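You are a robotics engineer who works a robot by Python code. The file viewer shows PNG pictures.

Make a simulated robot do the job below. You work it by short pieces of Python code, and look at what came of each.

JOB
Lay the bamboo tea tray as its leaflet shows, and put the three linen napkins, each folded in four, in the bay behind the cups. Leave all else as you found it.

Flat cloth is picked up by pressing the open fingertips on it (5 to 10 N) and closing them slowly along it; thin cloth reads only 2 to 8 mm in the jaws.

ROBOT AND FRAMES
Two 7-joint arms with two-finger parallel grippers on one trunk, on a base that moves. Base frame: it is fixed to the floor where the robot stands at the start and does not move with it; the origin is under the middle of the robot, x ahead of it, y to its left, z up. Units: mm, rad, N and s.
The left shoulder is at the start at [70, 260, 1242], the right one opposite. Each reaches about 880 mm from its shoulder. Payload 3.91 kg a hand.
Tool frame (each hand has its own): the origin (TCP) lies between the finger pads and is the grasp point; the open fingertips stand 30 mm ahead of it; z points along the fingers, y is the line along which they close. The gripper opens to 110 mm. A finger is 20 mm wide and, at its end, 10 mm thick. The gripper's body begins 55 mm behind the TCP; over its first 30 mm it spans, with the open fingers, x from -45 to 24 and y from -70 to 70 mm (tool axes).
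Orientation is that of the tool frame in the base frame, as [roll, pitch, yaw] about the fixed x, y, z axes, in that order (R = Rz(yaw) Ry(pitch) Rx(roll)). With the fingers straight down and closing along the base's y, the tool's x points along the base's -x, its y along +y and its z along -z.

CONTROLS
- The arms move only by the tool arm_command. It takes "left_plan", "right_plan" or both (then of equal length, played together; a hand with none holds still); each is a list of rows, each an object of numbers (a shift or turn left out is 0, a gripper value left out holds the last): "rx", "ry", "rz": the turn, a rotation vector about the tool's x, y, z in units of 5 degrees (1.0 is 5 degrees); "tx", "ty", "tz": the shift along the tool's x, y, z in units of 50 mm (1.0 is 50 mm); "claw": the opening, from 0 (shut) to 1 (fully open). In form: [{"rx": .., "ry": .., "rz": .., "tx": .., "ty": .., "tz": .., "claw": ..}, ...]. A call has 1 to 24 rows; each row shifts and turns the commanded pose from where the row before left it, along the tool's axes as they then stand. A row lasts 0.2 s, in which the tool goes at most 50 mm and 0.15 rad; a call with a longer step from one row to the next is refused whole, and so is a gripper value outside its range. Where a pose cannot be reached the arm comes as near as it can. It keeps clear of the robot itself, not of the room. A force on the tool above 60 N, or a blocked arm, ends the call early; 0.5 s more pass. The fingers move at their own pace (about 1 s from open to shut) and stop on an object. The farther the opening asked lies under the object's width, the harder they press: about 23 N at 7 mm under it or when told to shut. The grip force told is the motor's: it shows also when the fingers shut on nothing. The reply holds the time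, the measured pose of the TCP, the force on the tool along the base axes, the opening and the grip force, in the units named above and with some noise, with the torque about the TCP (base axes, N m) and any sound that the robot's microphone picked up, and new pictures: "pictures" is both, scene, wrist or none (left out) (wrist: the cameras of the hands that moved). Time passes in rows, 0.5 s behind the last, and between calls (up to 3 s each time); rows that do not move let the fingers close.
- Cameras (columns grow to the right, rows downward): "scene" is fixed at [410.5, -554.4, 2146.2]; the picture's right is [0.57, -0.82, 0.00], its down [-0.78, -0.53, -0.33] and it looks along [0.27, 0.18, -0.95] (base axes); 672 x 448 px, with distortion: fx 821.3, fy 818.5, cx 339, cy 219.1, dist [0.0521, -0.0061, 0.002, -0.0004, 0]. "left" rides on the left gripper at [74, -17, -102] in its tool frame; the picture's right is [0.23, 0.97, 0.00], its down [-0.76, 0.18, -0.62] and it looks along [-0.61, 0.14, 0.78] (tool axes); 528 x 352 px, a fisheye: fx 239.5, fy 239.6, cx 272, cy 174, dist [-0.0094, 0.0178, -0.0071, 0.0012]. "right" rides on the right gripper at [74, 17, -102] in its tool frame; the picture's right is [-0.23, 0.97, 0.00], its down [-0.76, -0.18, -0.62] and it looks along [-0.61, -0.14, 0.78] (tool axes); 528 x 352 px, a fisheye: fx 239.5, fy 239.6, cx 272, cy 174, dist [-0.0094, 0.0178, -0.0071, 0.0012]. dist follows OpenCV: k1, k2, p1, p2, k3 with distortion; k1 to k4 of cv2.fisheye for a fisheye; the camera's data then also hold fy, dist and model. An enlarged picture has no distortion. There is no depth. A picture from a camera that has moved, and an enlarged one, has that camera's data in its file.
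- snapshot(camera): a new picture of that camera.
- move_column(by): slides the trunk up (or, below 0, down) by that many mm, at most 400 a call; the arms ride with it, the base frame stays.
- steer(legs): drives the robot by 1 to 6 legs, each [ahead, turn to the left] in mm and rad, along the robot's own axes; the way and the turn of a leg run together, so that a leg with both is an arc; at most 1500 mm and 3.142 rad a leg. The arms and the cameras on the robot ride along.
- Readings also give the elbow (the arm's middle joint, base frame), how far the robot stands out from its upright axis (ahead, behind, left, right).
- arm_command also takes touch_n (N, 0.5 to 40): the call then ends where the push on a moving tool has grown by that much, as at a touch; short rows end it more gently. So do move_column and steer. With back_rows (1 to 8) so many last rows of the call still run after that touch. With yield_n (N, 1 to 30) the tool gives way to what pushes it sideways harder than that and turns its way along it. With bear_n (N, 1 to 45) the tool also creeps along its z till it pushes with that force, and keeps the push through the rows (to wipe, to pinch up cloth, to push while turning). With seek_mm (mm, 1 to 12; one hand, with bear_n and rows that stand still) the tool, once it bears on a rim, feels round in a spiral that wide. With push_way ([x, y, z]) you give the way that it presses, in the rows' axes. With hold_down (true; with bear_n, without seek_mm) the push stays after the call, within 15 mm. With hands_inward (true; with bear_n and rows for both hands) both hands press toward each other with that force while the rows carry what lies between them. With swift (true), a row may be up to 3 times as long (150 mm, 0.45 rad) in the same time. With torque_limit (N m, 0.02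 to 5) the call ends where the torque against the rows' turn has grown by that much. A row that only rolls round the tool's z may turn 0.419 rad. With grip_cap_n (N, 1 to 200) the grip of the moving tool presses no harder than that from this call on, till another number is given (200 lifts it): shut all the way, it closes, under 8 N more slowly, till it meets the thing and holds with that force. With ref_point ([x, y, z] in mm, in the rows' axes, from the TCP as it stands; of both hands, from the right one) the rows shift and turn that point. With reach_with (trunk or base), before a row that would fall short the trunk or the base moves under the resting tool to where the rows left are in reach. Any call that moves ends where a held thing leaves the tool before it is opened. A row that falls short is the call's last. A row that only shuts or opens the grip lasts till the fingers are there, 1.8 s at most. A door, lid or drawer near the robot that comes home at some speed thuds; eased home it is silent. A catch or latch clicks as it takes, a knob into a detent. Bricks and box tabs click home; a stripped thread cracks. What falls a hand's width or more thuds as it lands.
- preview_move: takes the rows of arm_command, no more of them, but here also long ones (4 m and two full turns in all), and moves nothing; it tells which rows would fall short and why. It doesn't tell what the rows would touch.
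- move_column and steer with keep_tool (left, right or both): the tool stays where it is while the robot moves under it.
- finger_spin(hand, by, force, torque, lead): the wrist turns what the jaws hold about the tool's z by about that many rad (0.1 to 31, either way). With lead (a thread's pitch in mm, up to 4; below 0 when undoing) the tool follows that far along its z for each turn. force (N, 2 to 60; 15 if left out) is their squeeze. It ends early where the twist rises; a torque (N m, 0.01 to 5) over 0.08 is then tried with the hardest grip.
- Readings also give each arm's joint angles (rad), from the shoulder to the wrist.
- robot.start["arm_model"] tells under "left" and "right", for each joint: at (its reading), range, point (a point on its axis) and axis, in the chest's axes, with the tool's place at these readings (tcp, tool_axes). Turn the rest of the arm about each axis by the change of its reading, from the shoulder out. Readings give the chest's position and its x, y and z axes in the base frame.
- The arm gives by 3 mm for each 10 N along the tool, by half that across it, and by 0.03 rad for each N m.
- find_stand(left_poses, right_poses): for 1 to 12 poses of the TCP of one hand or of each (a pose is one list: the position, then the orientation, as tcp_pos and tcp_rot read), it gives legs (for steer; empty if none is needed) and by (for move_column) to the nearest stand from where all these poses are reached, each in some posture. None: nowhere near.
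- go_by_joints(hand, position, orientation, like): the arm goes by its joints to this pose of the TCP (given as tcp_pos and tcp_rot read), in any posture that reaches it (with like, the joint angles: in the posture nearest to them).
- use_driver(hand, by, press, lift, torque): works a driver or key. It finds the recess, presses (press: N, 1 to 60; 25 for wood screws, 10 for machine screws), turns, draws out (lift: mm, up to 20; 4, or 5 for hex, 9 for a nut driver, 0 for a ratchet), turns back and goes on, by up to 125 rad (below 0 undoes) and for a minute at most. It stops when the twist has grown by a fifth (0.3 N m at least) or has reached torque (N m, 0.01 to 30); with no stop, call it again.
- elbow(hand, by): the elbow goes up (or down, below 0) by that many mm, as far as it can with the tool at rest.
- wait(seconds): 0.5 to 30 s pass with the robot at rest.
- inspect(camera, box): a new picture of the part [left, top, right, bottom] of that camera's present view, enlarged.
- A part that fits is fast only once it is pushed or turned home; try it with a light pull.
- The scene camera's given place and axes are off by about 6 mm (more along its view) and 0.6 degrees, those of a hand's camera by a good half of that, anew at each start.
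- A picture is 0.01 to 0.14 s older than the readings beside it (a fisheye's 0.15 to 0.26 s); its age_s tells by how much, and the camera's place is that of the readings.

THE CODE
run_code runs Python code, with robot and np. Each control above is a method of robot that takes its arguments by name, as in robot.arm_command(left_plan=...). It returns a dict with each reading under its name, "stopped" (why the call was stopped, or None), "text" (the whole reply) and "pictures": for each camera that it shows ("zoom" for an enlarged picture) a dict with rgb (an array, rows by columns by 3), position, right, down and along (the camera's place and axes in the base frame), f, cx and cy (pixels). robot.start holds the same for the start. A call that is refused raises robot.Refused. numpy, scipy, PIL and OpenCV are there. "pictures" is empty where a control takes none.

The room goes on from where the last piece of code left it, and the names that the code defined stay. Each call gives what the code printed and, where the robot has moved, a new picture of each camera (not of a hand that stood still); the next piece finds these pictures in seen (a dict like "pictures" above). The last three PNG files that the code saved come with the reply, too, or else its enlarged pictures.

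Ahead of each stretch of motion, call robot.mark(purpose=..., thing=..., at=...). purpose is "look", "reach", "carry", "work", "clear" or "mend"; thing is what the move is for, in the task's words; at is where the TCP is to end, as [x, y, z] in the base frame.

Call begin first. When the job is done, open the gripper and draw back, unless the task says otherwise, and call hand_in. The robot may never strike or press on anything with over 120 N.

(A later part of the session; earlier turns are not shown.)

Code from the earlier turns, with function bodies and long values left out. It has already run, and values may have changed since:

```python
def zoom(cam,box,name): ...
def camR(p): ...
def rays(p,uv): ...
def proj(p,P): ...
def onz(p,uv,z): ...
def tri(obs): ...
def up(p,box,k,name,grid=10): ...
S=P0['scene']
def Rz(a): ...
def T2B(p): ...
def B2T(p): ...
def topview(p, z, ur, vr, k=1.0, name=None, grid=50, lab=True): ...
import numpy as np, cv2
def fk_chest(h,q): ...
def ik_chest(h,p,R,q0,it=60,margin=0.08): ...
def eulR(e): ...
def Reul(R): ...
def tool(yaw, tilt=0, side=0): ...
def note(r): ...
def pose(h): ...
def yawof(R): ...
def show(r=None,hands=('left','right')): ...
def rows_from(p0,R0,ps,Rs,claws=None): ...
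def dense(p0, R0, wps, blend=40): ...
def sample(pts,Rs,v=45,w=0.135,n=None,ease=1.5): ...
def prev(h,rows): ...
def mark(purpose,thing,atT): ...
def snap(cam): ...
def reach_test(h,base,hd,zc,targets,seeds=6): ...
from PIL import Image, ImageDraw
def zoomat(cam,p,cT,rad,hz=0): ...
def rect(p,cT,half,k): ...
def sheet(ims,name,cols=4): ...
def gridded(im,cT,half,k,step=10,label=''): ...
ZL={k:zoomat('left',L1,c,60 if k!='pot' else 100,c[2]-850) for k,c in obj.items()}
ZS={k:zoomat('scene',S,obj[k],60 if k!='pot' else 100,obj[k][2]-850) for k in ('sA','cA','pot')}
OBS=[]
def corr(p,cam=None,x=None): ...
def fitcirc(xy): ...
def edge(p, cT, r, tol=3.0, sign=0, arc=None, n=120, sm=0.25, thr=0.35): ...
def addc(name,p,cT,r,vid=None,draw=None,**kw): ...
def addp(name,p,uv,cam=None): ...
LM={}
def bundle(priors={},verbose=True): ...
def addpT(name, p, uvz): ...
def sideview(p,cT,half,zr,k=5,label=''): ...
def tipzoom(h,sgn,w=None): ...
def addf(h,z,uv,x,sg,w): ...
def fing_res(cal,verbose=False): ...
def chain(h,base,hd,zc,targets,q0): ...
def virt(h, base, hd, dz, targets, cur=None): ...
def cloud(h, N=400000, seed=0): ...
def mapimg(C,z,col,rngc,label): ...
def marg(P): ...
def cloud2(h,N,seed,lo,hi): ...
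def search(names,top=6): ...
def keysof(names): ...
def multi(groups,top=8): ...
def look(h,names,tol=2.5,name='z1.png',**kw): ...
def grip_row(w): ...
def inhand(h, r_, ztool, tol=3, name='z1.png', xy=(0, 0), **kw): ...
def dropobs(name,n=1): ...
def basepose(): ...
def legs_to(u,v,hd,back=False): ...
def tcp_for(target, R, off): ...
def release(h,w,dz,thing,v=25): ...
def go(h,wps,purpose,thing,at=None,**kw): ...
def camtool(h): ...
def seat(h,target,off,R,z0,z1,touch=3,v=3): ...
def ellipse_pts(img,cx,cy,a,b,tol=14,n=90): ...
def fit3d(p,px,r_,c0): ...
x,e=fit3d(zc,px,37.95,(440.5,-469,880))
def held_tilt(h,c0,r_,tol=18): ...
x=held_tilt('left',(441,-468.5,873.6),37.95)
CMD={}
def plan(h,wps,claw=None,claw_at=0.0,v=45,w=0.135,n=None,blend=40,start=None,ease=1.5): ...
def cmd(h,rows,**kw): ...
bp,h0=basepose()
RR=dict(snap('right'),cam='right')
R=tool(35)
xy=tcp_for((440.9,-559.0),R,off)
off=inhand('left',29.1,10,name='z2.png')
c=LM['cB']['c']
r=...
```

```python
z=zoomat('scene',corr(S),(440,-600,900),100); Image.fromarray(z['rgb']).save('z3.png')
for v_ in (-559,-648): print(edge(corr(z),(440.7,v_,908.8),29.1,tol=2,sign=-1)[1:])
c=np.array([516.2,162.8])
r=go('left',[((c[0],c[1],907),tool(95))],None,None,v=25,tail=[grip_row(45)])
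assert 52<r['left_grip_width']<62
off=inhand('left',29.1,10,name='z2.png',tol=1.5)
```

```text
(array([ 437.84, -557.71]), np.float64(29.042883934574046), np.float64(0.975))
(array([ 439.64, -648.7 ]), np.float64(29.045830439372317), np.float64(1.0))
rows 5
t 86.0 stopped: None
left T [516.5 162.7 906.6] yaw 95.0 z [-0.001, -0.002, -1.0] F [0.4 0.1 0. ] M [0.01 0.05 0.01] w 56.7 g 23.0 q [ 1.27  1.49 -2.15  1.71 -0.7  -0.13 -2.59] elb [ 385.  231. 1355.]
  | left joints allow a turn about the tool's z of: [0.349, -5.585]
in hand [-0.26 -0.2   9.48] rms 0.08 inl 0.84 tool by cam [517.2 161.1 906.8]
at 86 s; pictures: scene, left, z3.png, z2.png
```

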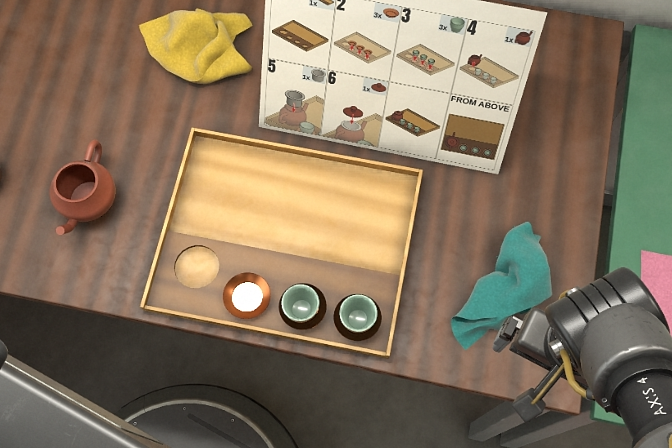

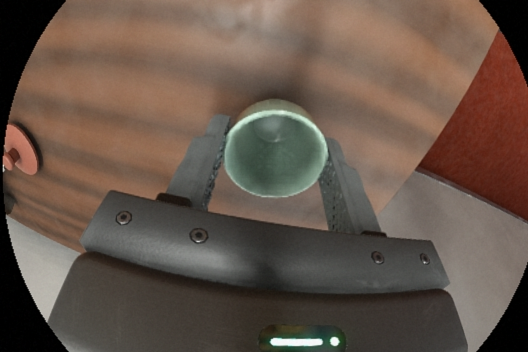

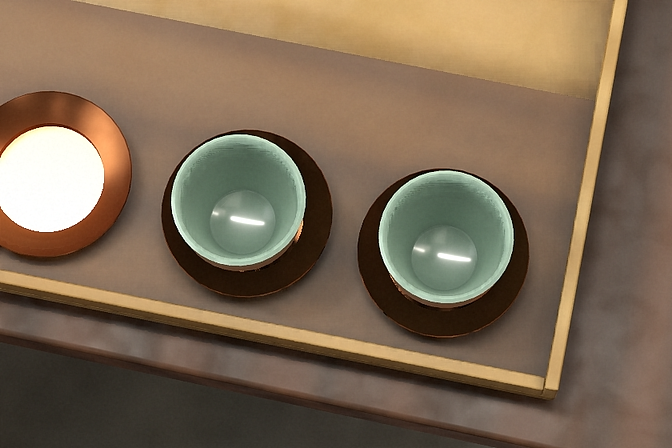

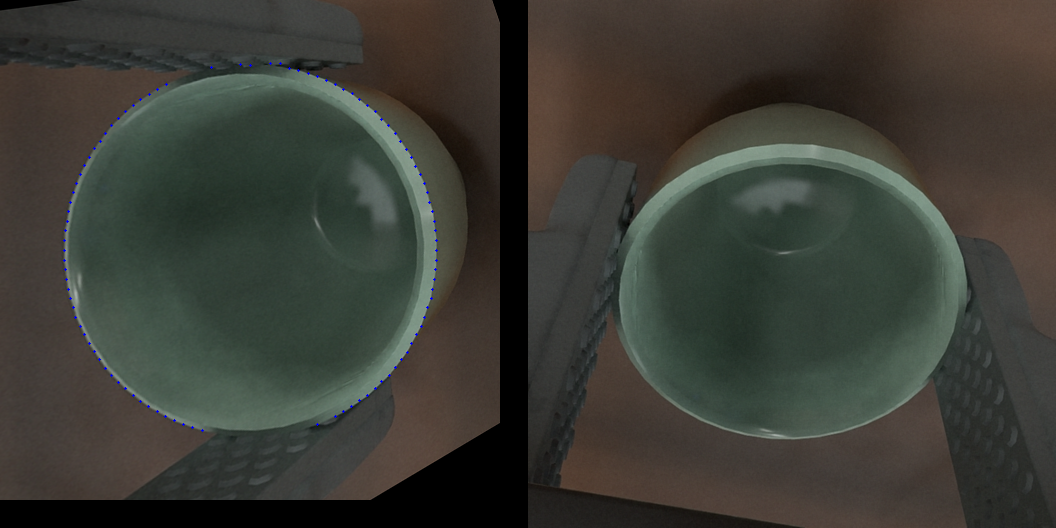

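```python
zc=corr(z)
print(B2T(onz(zc,[(243,223),(443.5,258)],866)))
LM['k2']=dict(c=np.array([437.84,-557.71,908.8]),r=29.1,rg='cup'); addc('k2',z,LM['k2']['c'],29.1,tol=1.5,sign=-1)
R=tool(35); xy=tcp_for((440.7,-468.0),R,off)
r=go('left',[((c[0],c[1],1000),None,50),((630,-150,1010),tool(62),150),((xy[0],xy[1],995),R,40),((xy[0],xy[1],927),None)],'carry','cup (third)',at=(xy[0],xy[1],918),v=47,ease=2)
off2=inhand('left',29.1,10,name='z2.png',tol=1.2)
Z=look('left',['k2'],sign=-1)
x,e=fit3d(corr(Z['k2']),OBS[-1]['px'],29.1,LM['k2']['c']); print(x.round(3),e)
```

```text
[[ 437.46 -558.28  866.  ]
 [ 439.54 -648.81  866.  ]]
k2     scene c=[ 437.85 -557.72] r=29.04 z=908.8 inl=0.98
rows 20
t 87.6 stopped: stopped in row 5 (left hand): the held thing left the tool; the commanded pose is now the measured one
left T [ 543.3   85.9 1003. ] yaw 81.9 z [0.001, 0.002, -1.0] F [ 0.2  0.  -0.2] M [ 0.01  0.04 -0.01] w 44.7 g 0.1 q [ 1.43  1.5  -1.9   1.99 -1.14 -0.19 -2.54] elb [ 390.  230. 1370.]
  | left joints allow a turn about the tool's z of: [0.349, -5.411]
  | stopped in row 5 (left hand): the held thing left the tool; the commanded pose is now the measured one
in hand [-0.98 -0.02 11.31] rms 0.16 inl 0.42 tool by cam [ 543.9   84.5 1003.3]
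Traceback (most recent call last):
  File "code55", line 8, in <module>
    Z=look('left',['k2'],sign=-1)
  File "code28", line 10, in look
    l=LM[k]; z=zoomat(h,corr(cam),l['c'],l['r']+14); out[k]=z
               ~~~~~~^^^^^^^^^^^^^^^^^^^^^^^^^^^^^^
Refused: -272 is not a number from 0 to 352
at 88 s; pictures: scene, left, z2.png
```

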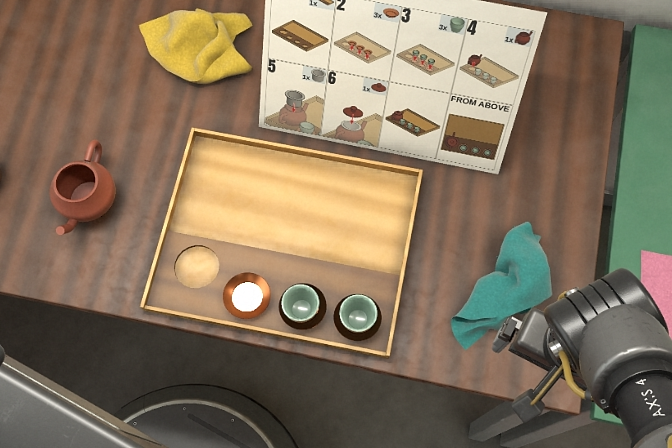

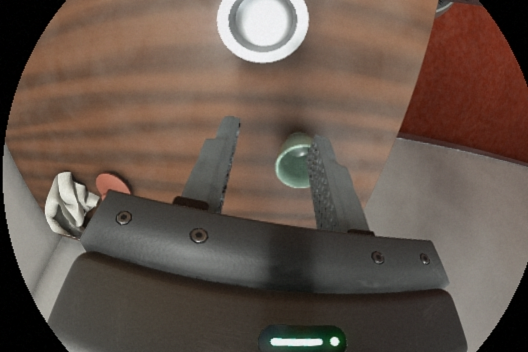

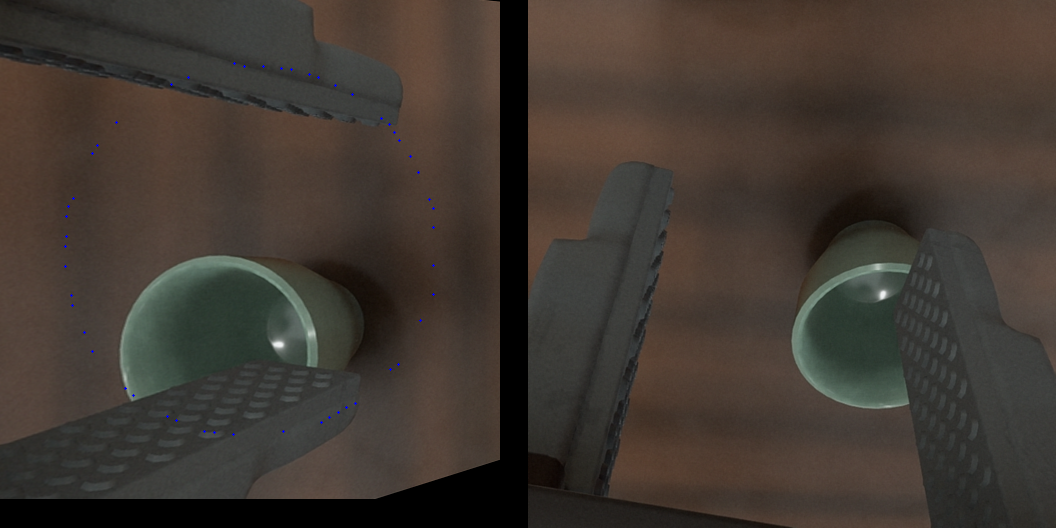

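```python
print(r['text'])
r=note(robot.wait(seconds=0.5)); show(r,['left'])
cam=dict(snap('left'),cam='left')
zz=zoomat('left',corr(cam),(516,162,897),60,45)
sheet([gridded(rect(corr(zz),(516,162,897),60,4.4),(516,162,897),60,4.4),zz['rgb']],'z1.png')
```

```text
time: 87.6
left_tcp_pos: [464.5, 294.6, 1003.0]
left_tcp_rot: [-3.141, 0.002, -1.304]
left_force: [0.2, 0.1, -0.2]
left_moment: [-0.01, 0.04, -0.01]
left_grip_width: 44.7
left_grip_force: 0.1
left_joint angles: [1.431, 1.503, -1.897, 1.99, -1.145, -0.194, -2.539]
left_elbow: [267.0, 366.0, 1370.0]
right_tcp_pos: [688.6, -669.7, 1161.1]
right_tcp_rot: [-3.138, 0.0, -3.035]
right_force: [0.0, 0.1, 0.2]
right_moment: [-0.02, 0.0, -0.01]
right_grip_width: 110.0
right_grip_force: 0.1
right_joint angles: [-0.707, 2.295, 0.318, 2.07, -0.874, 0.234, 2.531]
right_elbow: [532.0, -785.0, 1564.0]
left joints allow a turn about the tool's z of: [0.349, -5.411]
trunk travel left (down, up): [-897.0, 43.0]
robot x, y, heading: [214.5, -275.7, 0.108]
stands out: [480.0, 280.0, 700.0, 620.0]
chest position: [213.5, -278.8, 1387.1]
chest axes: [[0.994, 0.1097, 0.001], [-0.1097, 0.994, -0.0005], [-0.001, 0.0004, 1.0]]
stopped in row 5 (left hand): the held thing left the tool; the commanded pose is now the measured one
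t 88.1 stopped: None
left T [ 543.9   85.3 1003.1] yaw 81.8 z [0.001, 0.002, -1.0] F [ 0.  -0.2 -0.2] M [0.03 0.01 0.  ] w 44.7 g 0.1 q [ 1.43  1.5  -1.9   1.99 -1.14 -0.19 -2.54] elb [ 390.  230. 1370.]
at 88 s; pictures: scene, z1.png
```

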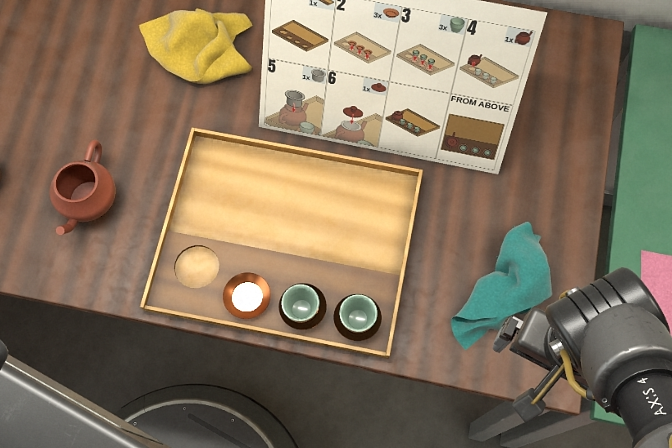

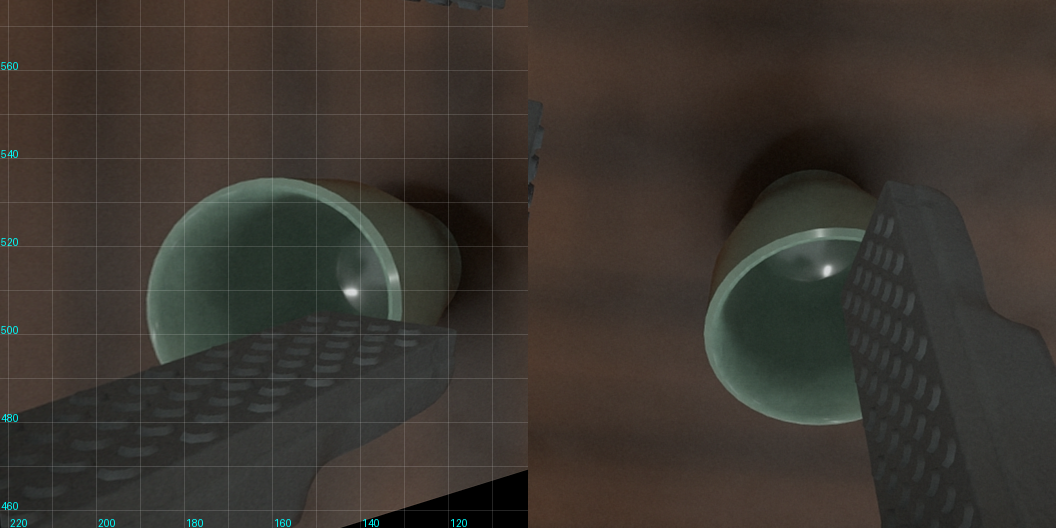

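```python
zc=corr(zz); print(edge(zc,(506.5,159.5,896.9),29.1,tol=2.5,sign=-1,arc=[(-80,120)])[1:])
c=edge(zc,(506.5,159.5,896.9),29.1,tol=2.5,sign=-1,arc=[(-80,120)])[1]+[0,0.8]
r=go('left',[((c[0],c[1],965),tool(92),25),((c[0],c[1],940),None)],'mend','cup (third)',at=(c[0],c[1],896),claw=80,v=30,ease=2)
LM['cB2']=dict(c=np.r_[c,896.9],r=29.1,rg='cup',zg='cup')
Z=look('left',['cB2'],sign=-1)
```

```text
(array([506.71, 159.87]), np.float64(29.00034341302188), np.float64(1.0))
rows 6
t 89.6 stopped: None
left T [507.2 160.6 939.9] yaw 92.0 z [-0.004, -0.0, -1.0] F [ 0.3 -0.1 -0.1] M [0.02 0.05 0.01] w 79.7 g 0.1 q [ 1.25  1.58 -2.02  1.81 -0.83 -0.16 -2.64] elb [ 358.  243. 1367.]
  | left joints allow a turn about the tool's z of: [0.349, -5.585]
cB2    left  c=[508.75 156.92] r=28.30 z=896.9 inl=1.00
at 90 s; pictures: scene, left, z1.png
```

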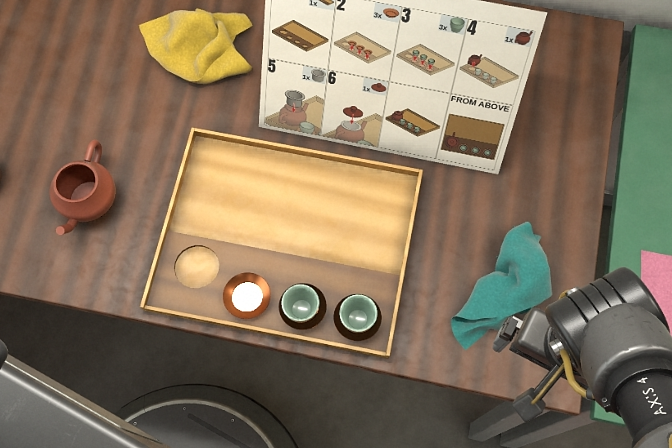

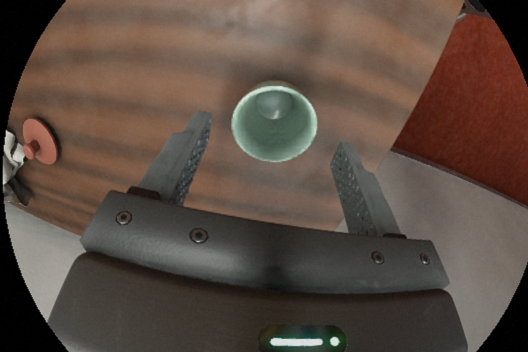

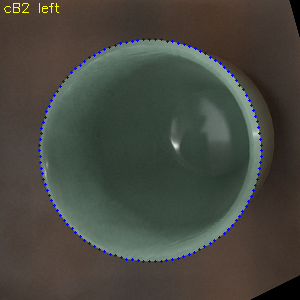

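```python
dropobs('cB2'); del LM['cB2']
c=np.array([506.8,160.4])
r=go('left',[((c[0],c[1],896),tool(92))],None,None,v=22,tail=[grip_row(48),{}])
off=inhand('left',29.1,-1,name='z2.png',tol=1.5)
mark('carry','cup (third)',(440.7,-468,908))
r=go('left',[((c[0],c[1],930),None)],None,None,v=9,ease=1.5)
off=inhand('left',29.1,-1,name='z1.png',tol=1.5)
```

```text
rows 6
t 91.6 stopped: None
left T [506.9 160.2 895.9] yaw 92.0 z [-0.004, -0.0, -1.0] F [ 0.2 -0.1  0. ] M [0.02 0.01 0.  ] w 56.0 g 19.6 q [ 1.15  1.49 -2.08  1.72 -0.66 -0.15 -2.64] elb [ 385.  231. 1350.]
  | left joints allow a turn about the tool's z of: [0.349, -5.585]
in hand [-0.36 -0.16 -1.44] rms 0.07 inl 0.83 tool by cam [507.5 158.7 896. ]
rows 6
t 93.3 stopped: None
left T [506.9 160.6 930. ] yaw 92.0 z [-0.004, -0.0, -1.0] F [ 0.1 -0.  -0.9] M [0.   0.01 0.  ] w 56.0 g 19.3 q [ 1.21  1.56 -2.01  1.79 -0.79 -0.16 -2.64] elb [ 364.  240. 1364.]
  | left joints allow a turn about the tool's z of: [0.349, -5.585]
in hand [-0.39 -0.18 -1.35] rms 0.07 inl 0.82 tool by cam [507.6 159.  930.2]
at 93 s; pictures: scene, left, z2.png, z1.png
```

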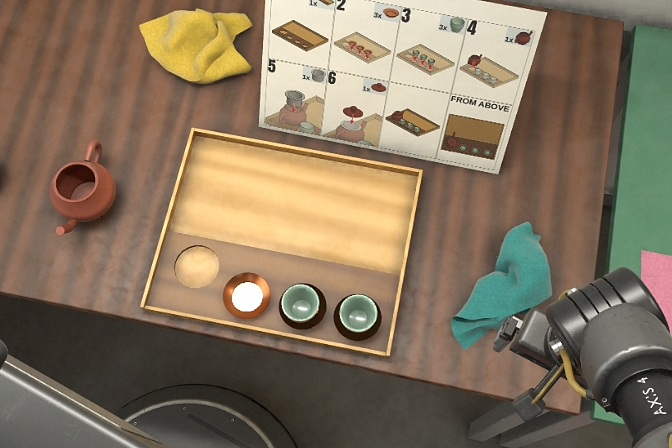

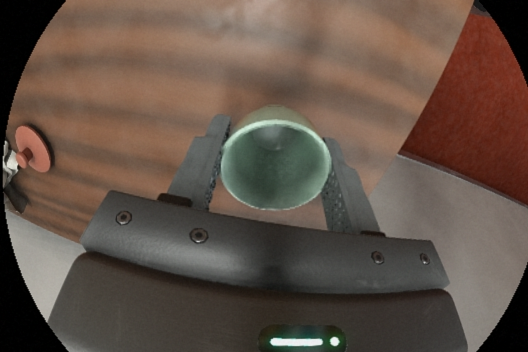

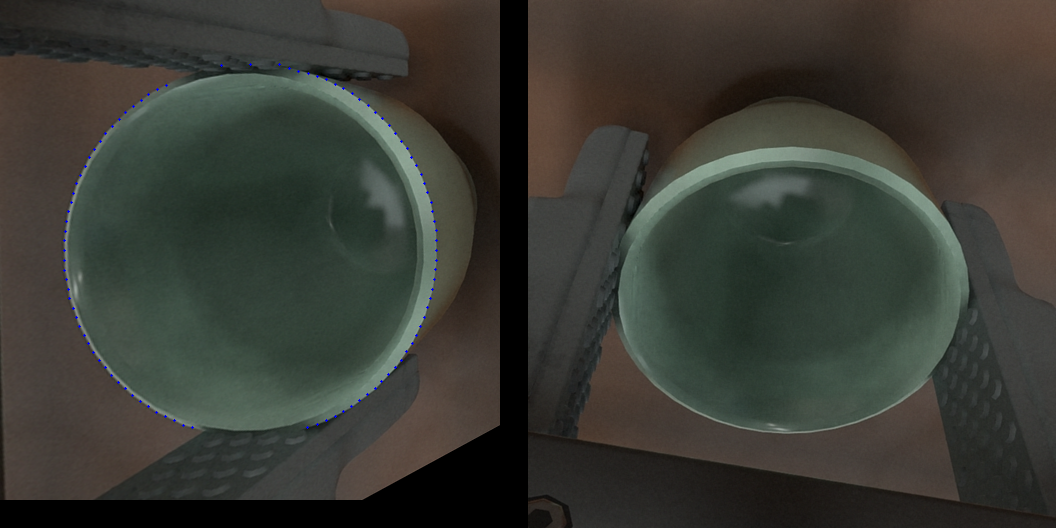

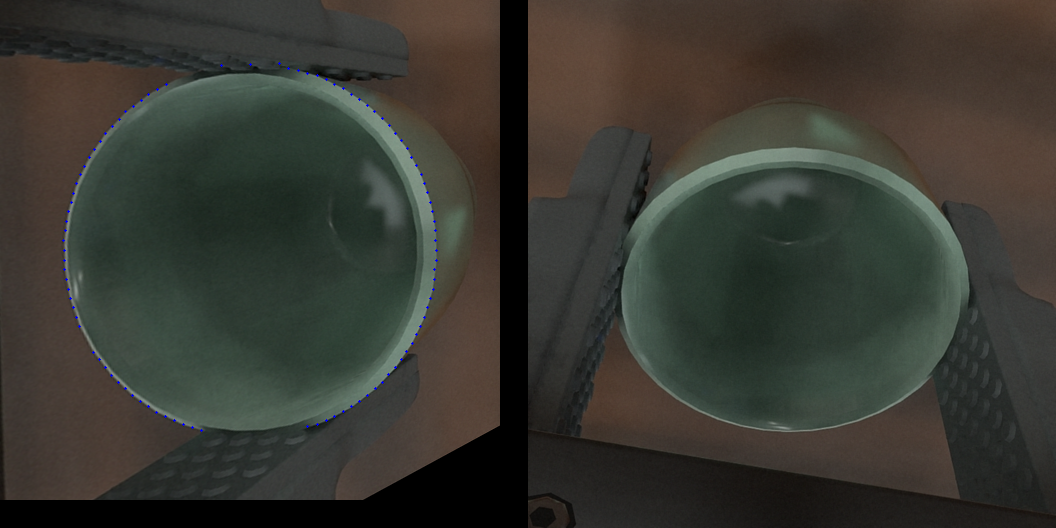

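```python
R=tool(35); xy=tcp_for((440.7,-468.0),R,off)
r=go('left',[((640,100,965),tool(80),100),((720,-200,975),tool(55),130),((xy[0],xy[1],970),R,35),((xy[0],xy[1],917),None)],None,None,v=38,n=24,ease=2)
if not r['stopped']:
    off2=inhand('left',29.1,-1.3,name='z2.png',tol=1.2)
    Z=look('left',['k2'],sign=-1)
    x,e=fit3d(corr(Z['k2']),OBS[-1]['px'],29.1,LM['k2']['c']); print(x.round(3),e)
```

```text
rows 24
t 98.7 stopped: None
left T [ 440.3 -468.2  917.2] yaw 34.9 z [0.003, 0.001, -1.0] F [ 0.4 -0.1 -0.7] M [0.01 0.05 0.  ] w 55.8 g 18.3 q [ 1.31 -0.11 -2.02  1.62 -1.16 -0.28 -2.07] elb [ 550. -285. 1279.]
  | left joints allow a turn about the tool's z of: [1.222, -5.061]
in hand [-1.04  0.46  1.93] rms 0.18 inl 0.65 tool by cam [ 440.3 -469.   917.4]
k2     left  c=[ 438.53 -558.41] r=29.27 z=908.8 inl=1.00
[ 438.26 -558.21  909.43    0.      0.  ] 0.005480116099016996
at 99 s; pictures: scene, left, z2.png, z1.png
```

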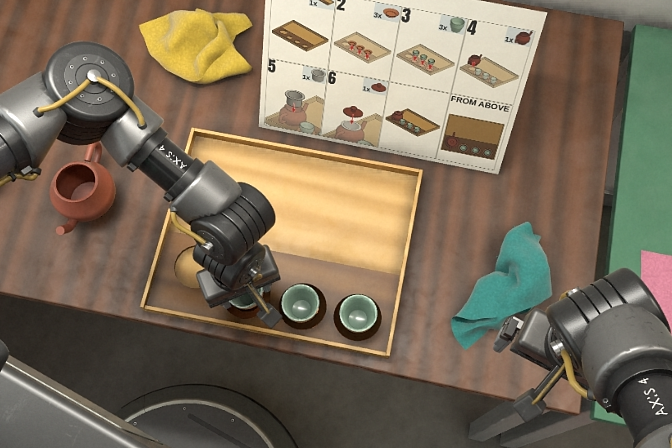

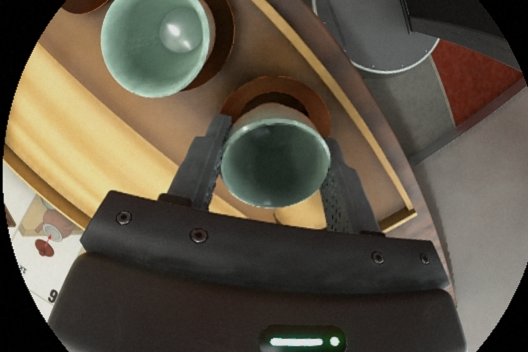

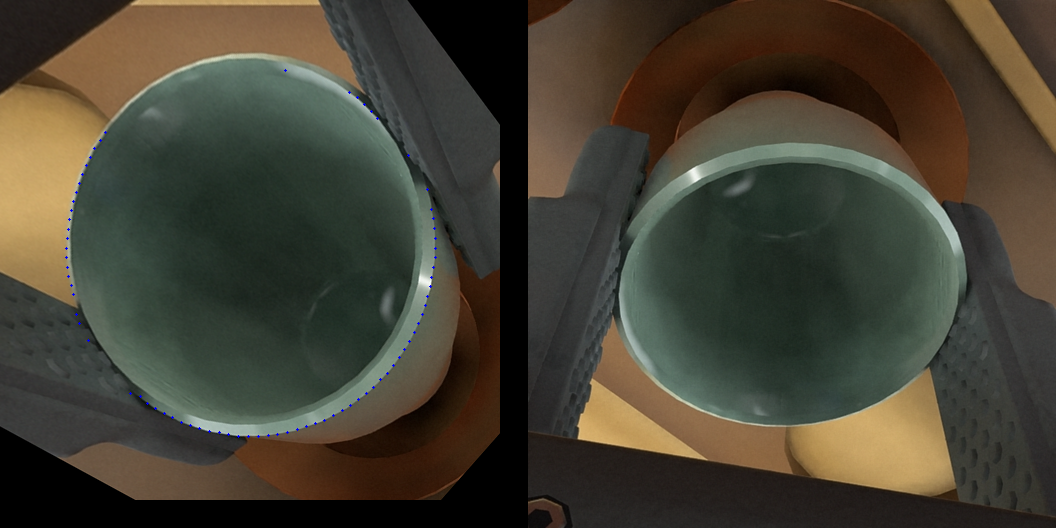

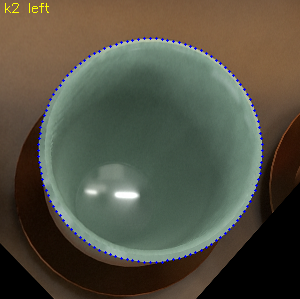

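```python
cam=dict(snap('left'),cam='left'); zz=zoomat('left',corr(cam),(441,-468,917),41); zc=corr(zz)
up(zz,(0,0,528,528),2,'z1.png',grid=20)
```

```text
at 99 s; pictures: z1.png
```

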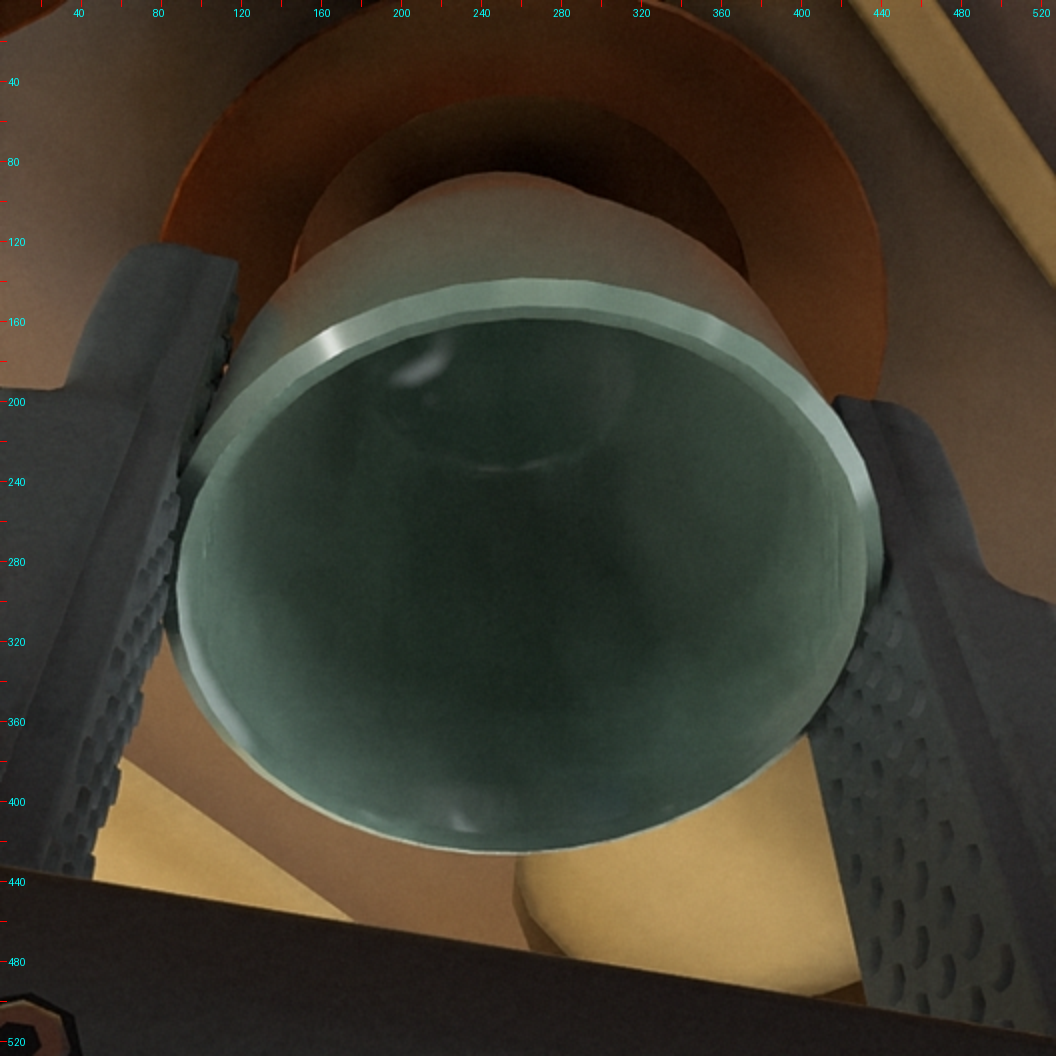

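```python
px=np.array([(265,138),(200,149),(160,164),(120,196),(95,232),(83,290),(92,340),(125,385),(180,415),(250,427),(320,416),(380,386),(420,345),(440,280),(434,232),(400,183),(358,158),(310,141)],float)
x,e=fit3d(zc,px,29.1,(441,-468,917)); print(x.round(3),e,np.degrees(np.hypot(*x[3:])))
n=np.array([x[3],x[4],1]); foot=x[:3]-46*n/np.linalg.norm(n); print(foot)
d=np.array([440.9,-468.3])-foot[:2]; pm=B2T(pose('left')[0]); print(d)
if np.linalg.norm(d)<6:
    rows=plan('left',[(np.r_[pm[:2]+d,914],None),(np.r_[pm[:2]+d,904],None)],v=3,blend=2,ease=0)
    r=cmd('left',rows,touch_n=3); show(r,['left'])
```

```text
[ 440.18 -468.99  917.67   -0.04    0.05] 0.09826846699873215 3.588764620712398
[ 442.14 -471.09  871.76]
[-1.24  2.79]
t 100.3 stopped: stopped in row 5 (left hand): the force on the tool changed by as much as was asked; the commanded pose now lies on the row's line, as far along as the tool got
left T [ 439.7 -466.   909.6] yaw 35.1 z [0.002, 0.001, -1.0] F [ 0.1 -0.   0.5] M [0.06 0.05 0.01] w 55.8 g 18.1 q [ 1.3  -0.11 -2.03  1.61 -1.15 -0.29 -2.08] elb [ 550. -284. 1274.]
  | left joints allow a turn about the tool's z of: [1.222, -5.061]
  | stopped in row 5 (left hand): the force on the tool changed by as much as was asked; the commanded pose now lies on the row's line, as far along as the tool got
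at 100 s; pictures: scene, left
```

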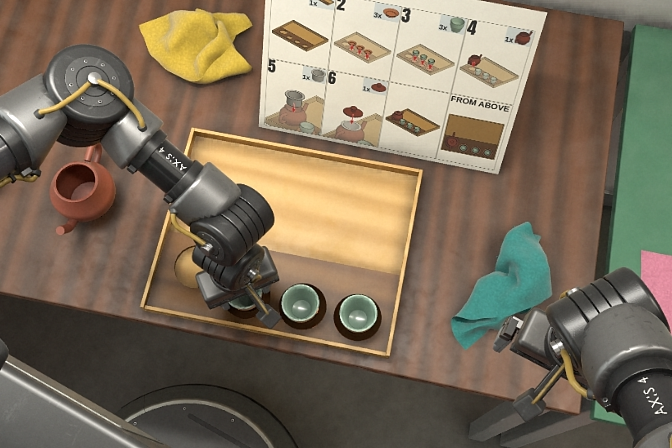

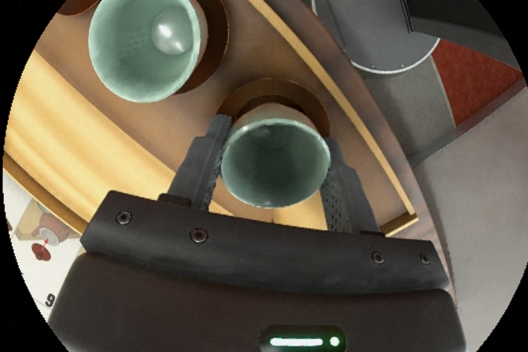

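```python
def release(h,w,dz,thing,v=22):
    p,R=pose(h); p=B2T(p); mark('clear',thing,p+[0,0,dz])
    rows=[grip_row(w),{}]+plan(h,[(p+[0,0,dz],None)],v=v,ease=0.8)
    return cmd(h,rows)
r=release('left',72,50,'cup (third)'); show(r,['left'])
import matplotlib; matplotlib.use('Agg'); import matplotlib.pyplot as plt
def prof_plot(views,c,name):
    plt.figure(figsize=(6,7)); zs=np.linspace(845,935,91)
    for p,pts,col in views:
        p=corr(p); C=B2T(p['position'])
        for d in B2T(rays(p,pts)):
            X=C+d*((zs-C[2])/d[2])[:,None]; plt.plot(np.linalg.norm(X[:,:2]-c[:2],axis=1),zs,col,lw=0.7)
    plt.xlim(25,62); plt.grid(); plt.savefig(name,dpi=90); plt.close()
up(ZS['pot'],(170,60,450,420),3,'z1.png',grid=10)
up(ZL['pot'],(80,50,400,480),2,'z2.png',grid=10)
```

```text
t 102.1 stopped: None
left T [ 439.8 -465.2  959.3] yaw 35.1 z [0.003, -0.0, -1.0] F [ 0.3 -0.1 -0.2] M [ 0.02  0.04 -0.01] w 71.8 g 0.1 q [ 1.39 -0.1  -1.96  1.74 -1.23 -0.24 -1.97] elb [ 560. -283. 1308.]
  | left joints allow a turn about the tool's z of: [1.222, -5.061]
Traceback (most recent call last):
  File "code62", line 7, in <module>
    import matplotlib; matplotlib.use('Agg'); import matplotlib.pyplot as plt
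    ^^^^^^^^^^^^^^^^^
ModuleNotFoundError: No module named 'matplotlib'
at 102 s; pictures: scene, left
```

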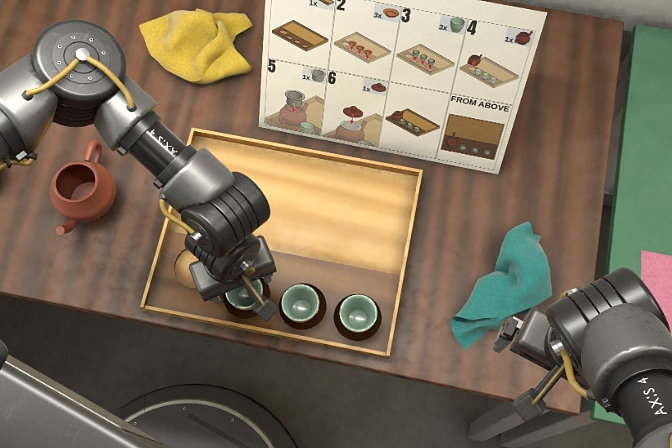

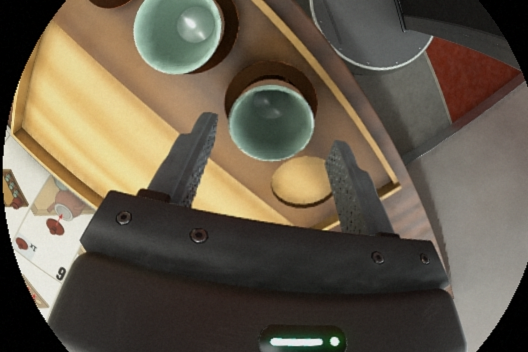

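```python
def prof_plot(views,c,name):
    k=10; im=np.full((900,500,3),255,np.uint8); zs=np.linspace(845,935,91)
    for z_ in range(850,935,10): cv2.line(im,(0,int((935-z_)*k)),(500,int((935-z_)*k)),(200,200,200)); cv2.putText(im,str(z_),(0,int((935-z_)*k)),0,.4,(0,0,0))
    for r_ in range(20,70,5): cv2.line(im,(int((r_-20)*k),0),(int((r_-20)*k),900),(200,200,200)); cv2.putText(im,str(r_),(int((r_-20)*k),890),0,.4,(0,0,0))
    for p,pts,col in views:
        p=corr(p); C=B2T(p['position'])
        for d in B2T(rays(p,pts)):
            X=C+d*((zs-C[2])/d[2])[:,None]; rr=np.linalg.norm(X[:,:2]-c[:2],axis=1)
            cv2.polylines(im,[np.c_[(rr-20)*k,(935-zs)*k].astype(np.int32)],False,col,1,cv2.LINE_AA)
    Image.fromarray(im).save(name)
up(ZS['pot'],(170,60,450,420),3,'z1.png',grid=10)
up(ZL['pot'],(80,50,400,480),2,'z2.png',grid=10)
```

```text
at 102 s; pictures: z1.png, z2.png
```

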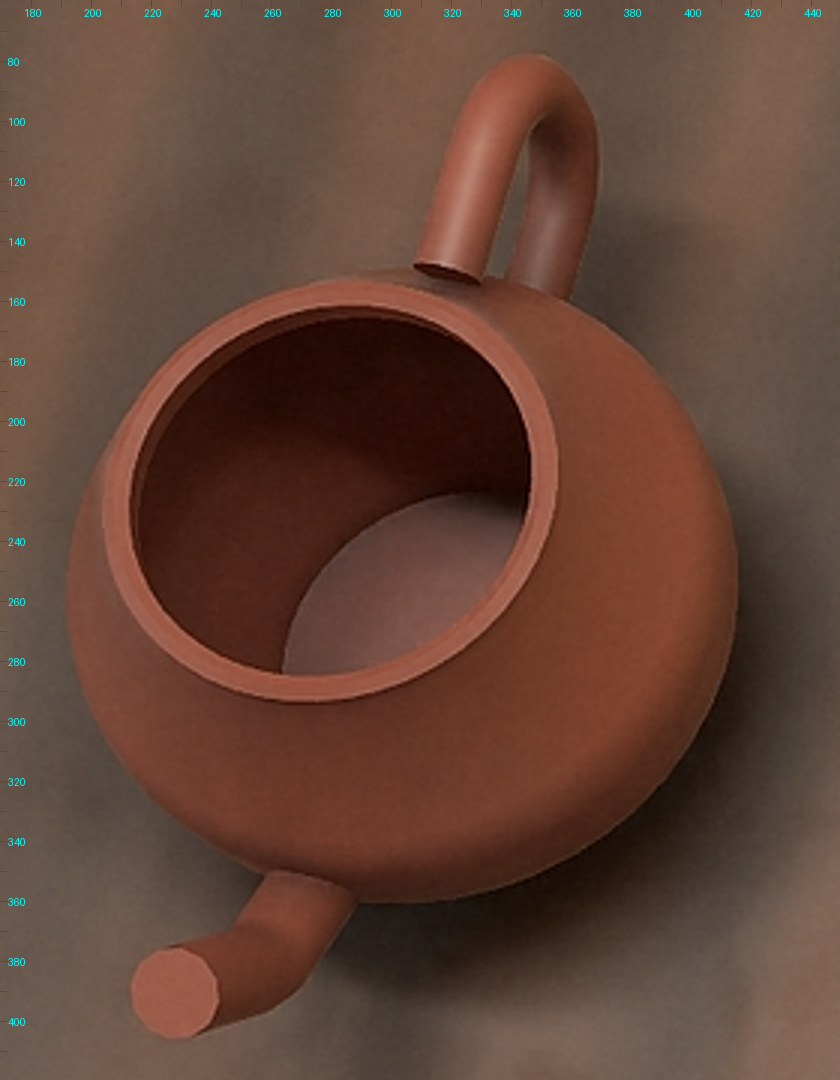

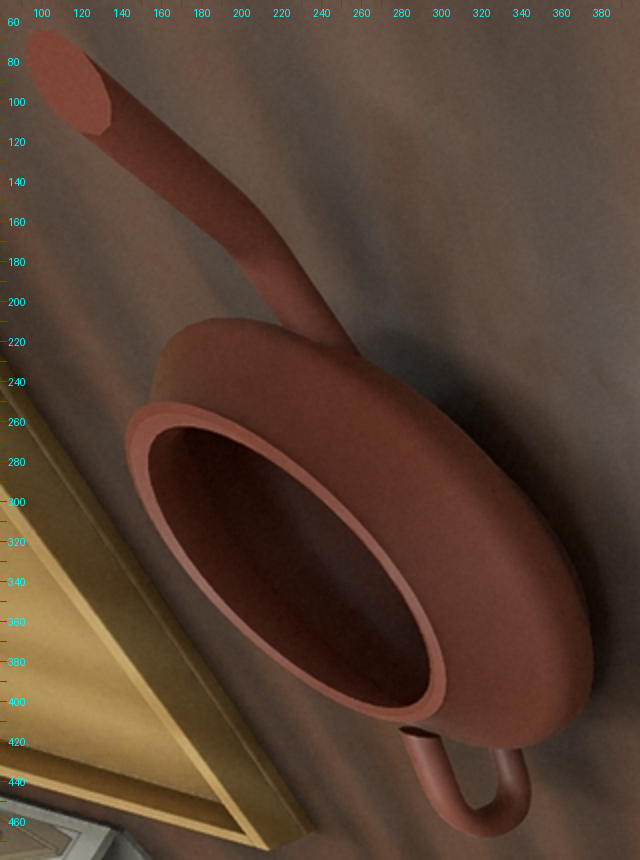

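```python
def s2p(pts,box,k): return (np.array(pts,float)+0.5)/k-0.5+np.array(box[:2])
b1=(170,60);b2=(80,50)
ps=s2p([(738,580),(722,475),(680,400),(620,335),(728,660),(685,745),(620,820),(520,882),(400,903),(225,850),(150,782),(92,695),(67,600),(72,520),(90,465)],b1,3)
pl=s2p([(153,385),(163,350),(185,327),(225,317),(275,325),(400,378),(470,432),(545,520),(585,600),(594,660),(585,705),(560,735),(520,748),(480,744)],b2,2)
prof_plot([(ZS['pot'],ps,(255,0,0)),(ZL['pot'],pl,(0,0,255))],LM['pot']['c'],'z1.png')
for n,a,b in (('spout',(175,993),(69,82)),('handle end',(448,272),(417,732))):
    X,e=tri([(corr(ZS['pot']),s2p([a],b1,3)[0]),(corr(ZL['pot']),s2p([b],b2,2)[0])]); X=B2T(X); d=X[:2]-LM['pot']['c'][:2]
    print(n,X.round(1),e.round(1),np.linalg.norm(d).round(1),np.degrees(np.arctan2(d[1],d[0])).round(1))
zl_=zoom('scene',[440,108,505,162],'z2.png')
```

```text
spout [ 474.5 -166.8  923.2] [0. 0.] 82.1 179.5
handle end [ 600.7 -168.4  914. ] [0.1 0.1] 44.0 -1.2
at 102 s; pictures: z1.png, z2.png
```

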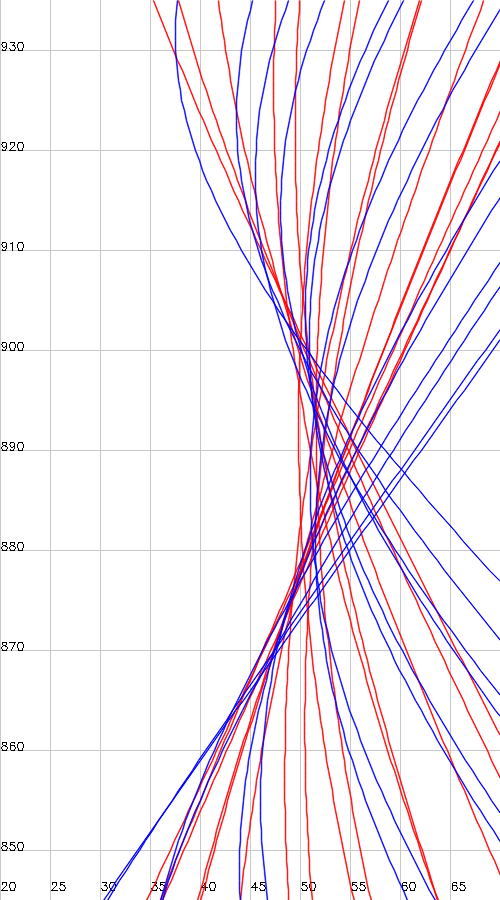

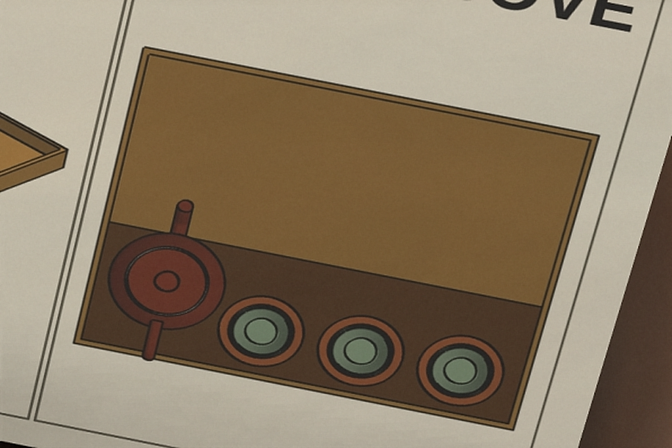

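```python
c=LM['pot']['c']; print(c)
r=go('left',[((470,-400,990),None,60),((c[0]-5,c[1]-15,990),tool(35),25),((c[0],c[1],968),None)],'reach','teapot',at=(c[0],c[1],900),claw=110,v=45,ease=2.5,tail=[{}])
Z=look('left',['pot'],sign=0,tol=1.5)
z=zoomat('scene',corr(S),(440,-558,900),140); Image.fromarray(z['rgb']).save('z3.png')
for v_ in (-468,-558,-648): print(edge(corr(z),(440.7,v_,908.8),29.1,tol=3,sign=-1)[1:])
print(camtool('left')[0])
```

```text
[ 556.63 -167.46  929.11]
rows 11
t 104.5 stopped: None
left T [ 555.5 -167.4  967.6] yaw 35.1 z [0.002, 0.001, -1.0] F [ 0.4 -0.1 -0.1] M [0.01 0.04 0.  ] w 109.8 g 0.0 q [ 1.47  0.78 -2.07  2.07 -1.09 -0.33 -2.58] elb [ 575.   39. 1344.]
  | left joints allow a turn about the tool's z of: [0.349, -5.585]
pot    left  c=[ 557.47 -166.84] r=35.09 z=929.1 inl=0.79
(array([ 440.08, -468.19]), np.float64(29.052108347598278), np.float64(1.0))
(array([ 437.91, -557.59]), np.float64(29.06121435086944), np.float64(0.9833333333333333))
(array([ 439.71, -648.56]), np.float64(29.063019074871214), np.float64(1.0))
[ 555.44 -168.23  967.73]
at 105 s; pictures: scene, left, z1.png, z3.png
```

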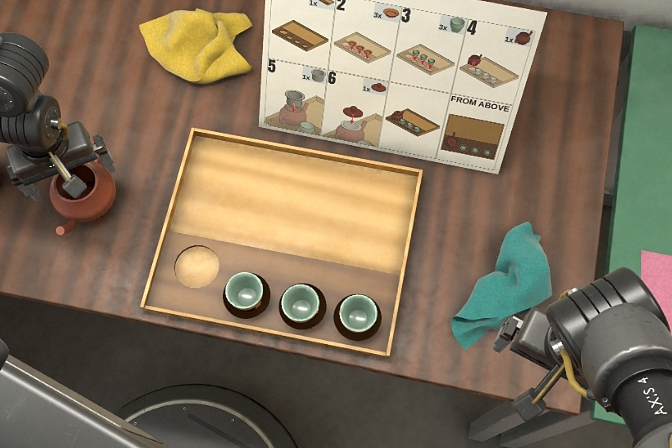

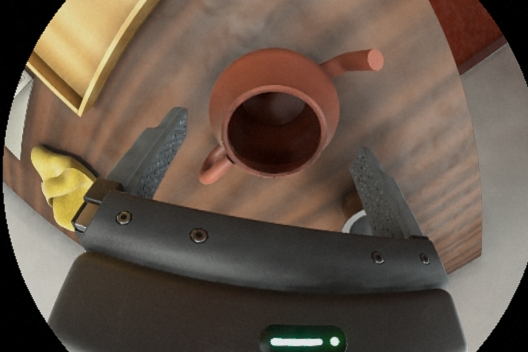

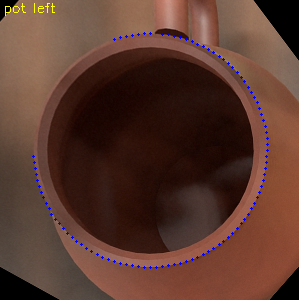

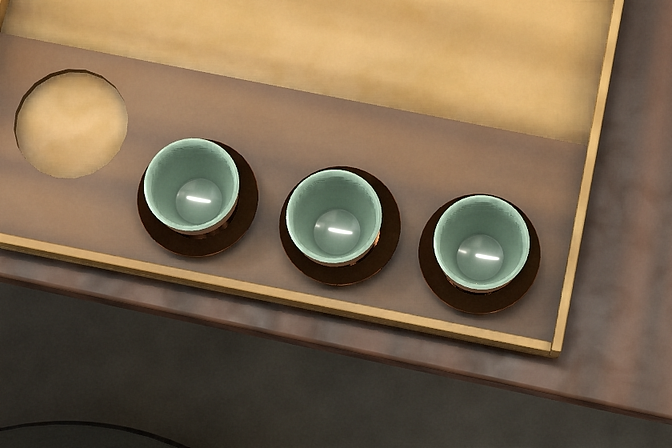

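```python
print(edge(corr(Z['pot']),(557.4,-166.9,929.1),31.3,tol=1.0,sign=1)[1:])
c=np.array([557.2,-166.4])
r=go('left',[((c[0],c[1],945),tool(35),5),((c[0],c[1],900),None)],None,None,v=14,touch_n=5,ease=1)
if not r['stopped']:
    r=cmd('left',[grip_row(92),{},{}]); show(r,['left'])
    off=inhand('left',31.3,-29,name='z2.png',tol=1.5,sign=1)
```

```text
(array([ 557.47, -166.82]), np.float64(30.99764110026017), np.float64(1.0))
rows 6
t 107.6 stopped: None
left T [ 557.3 -167.   900.3] yaw 35.1 z [0.004, 0.002, -1.0] F [ 0.3 -0.1  0. ] M [ 0.01  0.03 -0.01] w 109.8 g 0.2 q [ 1.32  0.74 -2.09  1.9  -0.96 -0.39 -2.72] elb [ 570.   29. 1298.]
  | left joints allow a turn about the tool's z of: [0.349, -5.76]
t 108.8 stopped: None
left T [ 557.4 -166.9  900.2] yaw 35.1 z [0.004, 0.002, -1.0] F [0.3 0.3 0. ] M [ 0.04  0.07 -0.01] w 101.1 g 21.2 q [ 1.32  0.74 -2.09  1.9  -0.96 -0.39 -2.72] elb [ 570.   29. 1298.]
  | left joints allow a turn about the tool's z of: [0.349, -5.76]
in hand [ -1.34   0.09 -28.4 ] rms 0.12 inl 0.72 tool by cam [ 557.3 -167.8  900.4]
at 109 s; pictures: scene, left, z2.png
```

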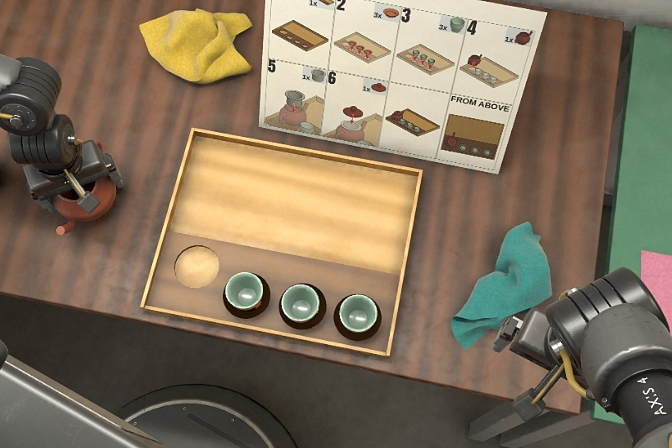

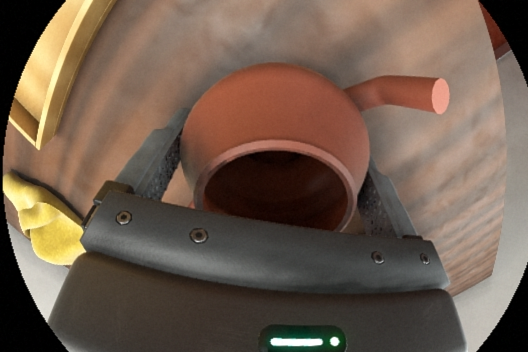

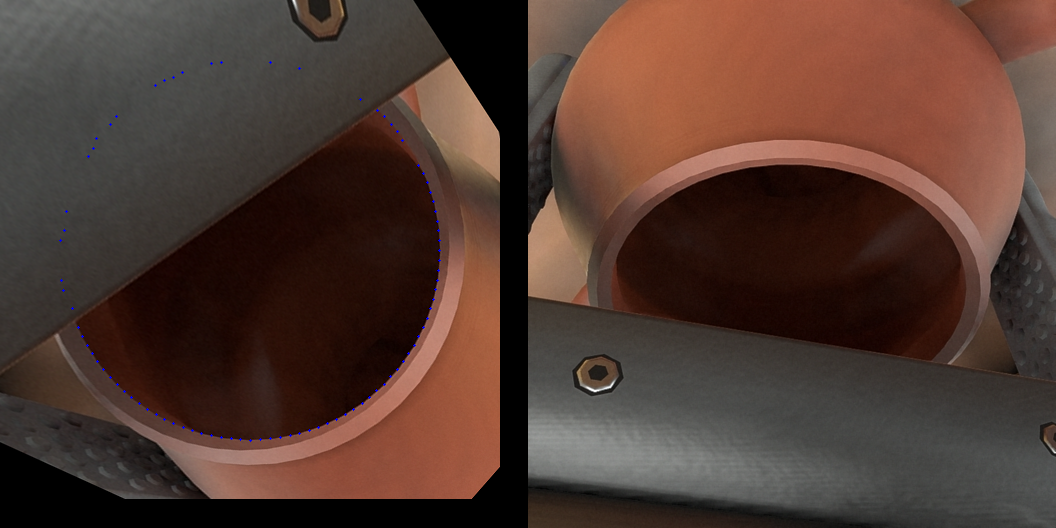

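```python
def refzoom(h,box): 
    z=dict(robot.inspect(camera=h,box=box)['pictures']['zoom']); z['cam']=h; return z
PB=[170,50,460,240]
ref0=refzoom('left',PB)
hP=LM['hP']['c']; mark('carry','teapot',(hP[0],hP[1],907))
r=go('left',[((557.3,-166.9,950),None)],None,None,v=9,ease=2)
ref1=refzoom('left',PB)
def cmpimg(a,b,name):
    ga=cv2.Canny(cv2.GaussianBlur(a['rgb'],(3,3),0),25,60); im=b['rgb'].copy(); im[ga>0]=(0,255,255)
    Image.fromarray(cv2.resize(im,None,fx=2,fy=2,interpolation=cv2.INTER_CUBIC)).save(name)
cmpimg(ref0,ref1,'z1.png')
off=inhand('left',31.0,-29,name='z2.png',tol=1.5,sign=1,arc=[(120,300)])
```

```text
rows 8
t 110.9 stopped: None
left T [ 557.3 -166.8  950.4] yaw 35.1 z [0.004, 0.002, -1.0] F [ 0.3 -0.  -3.1] M [ 0.02  0.05 -0.01] w 101.1 g 21.0 q [ 1.42  0.78 -2.06  2.02 -1.07 -0.35 -2.62] elb [ 573.   39. 1330.]
  | left joints allow a turn about the tool's z of: [0.349, -5.585]
in hand [ -0.56  -0.17 -29.27] rms 0.08 inl 0.97 tool by cam [ 557.1 -167.6  950.5]
at 111 s; pictures: scene, left, z1.png, z2.png
```

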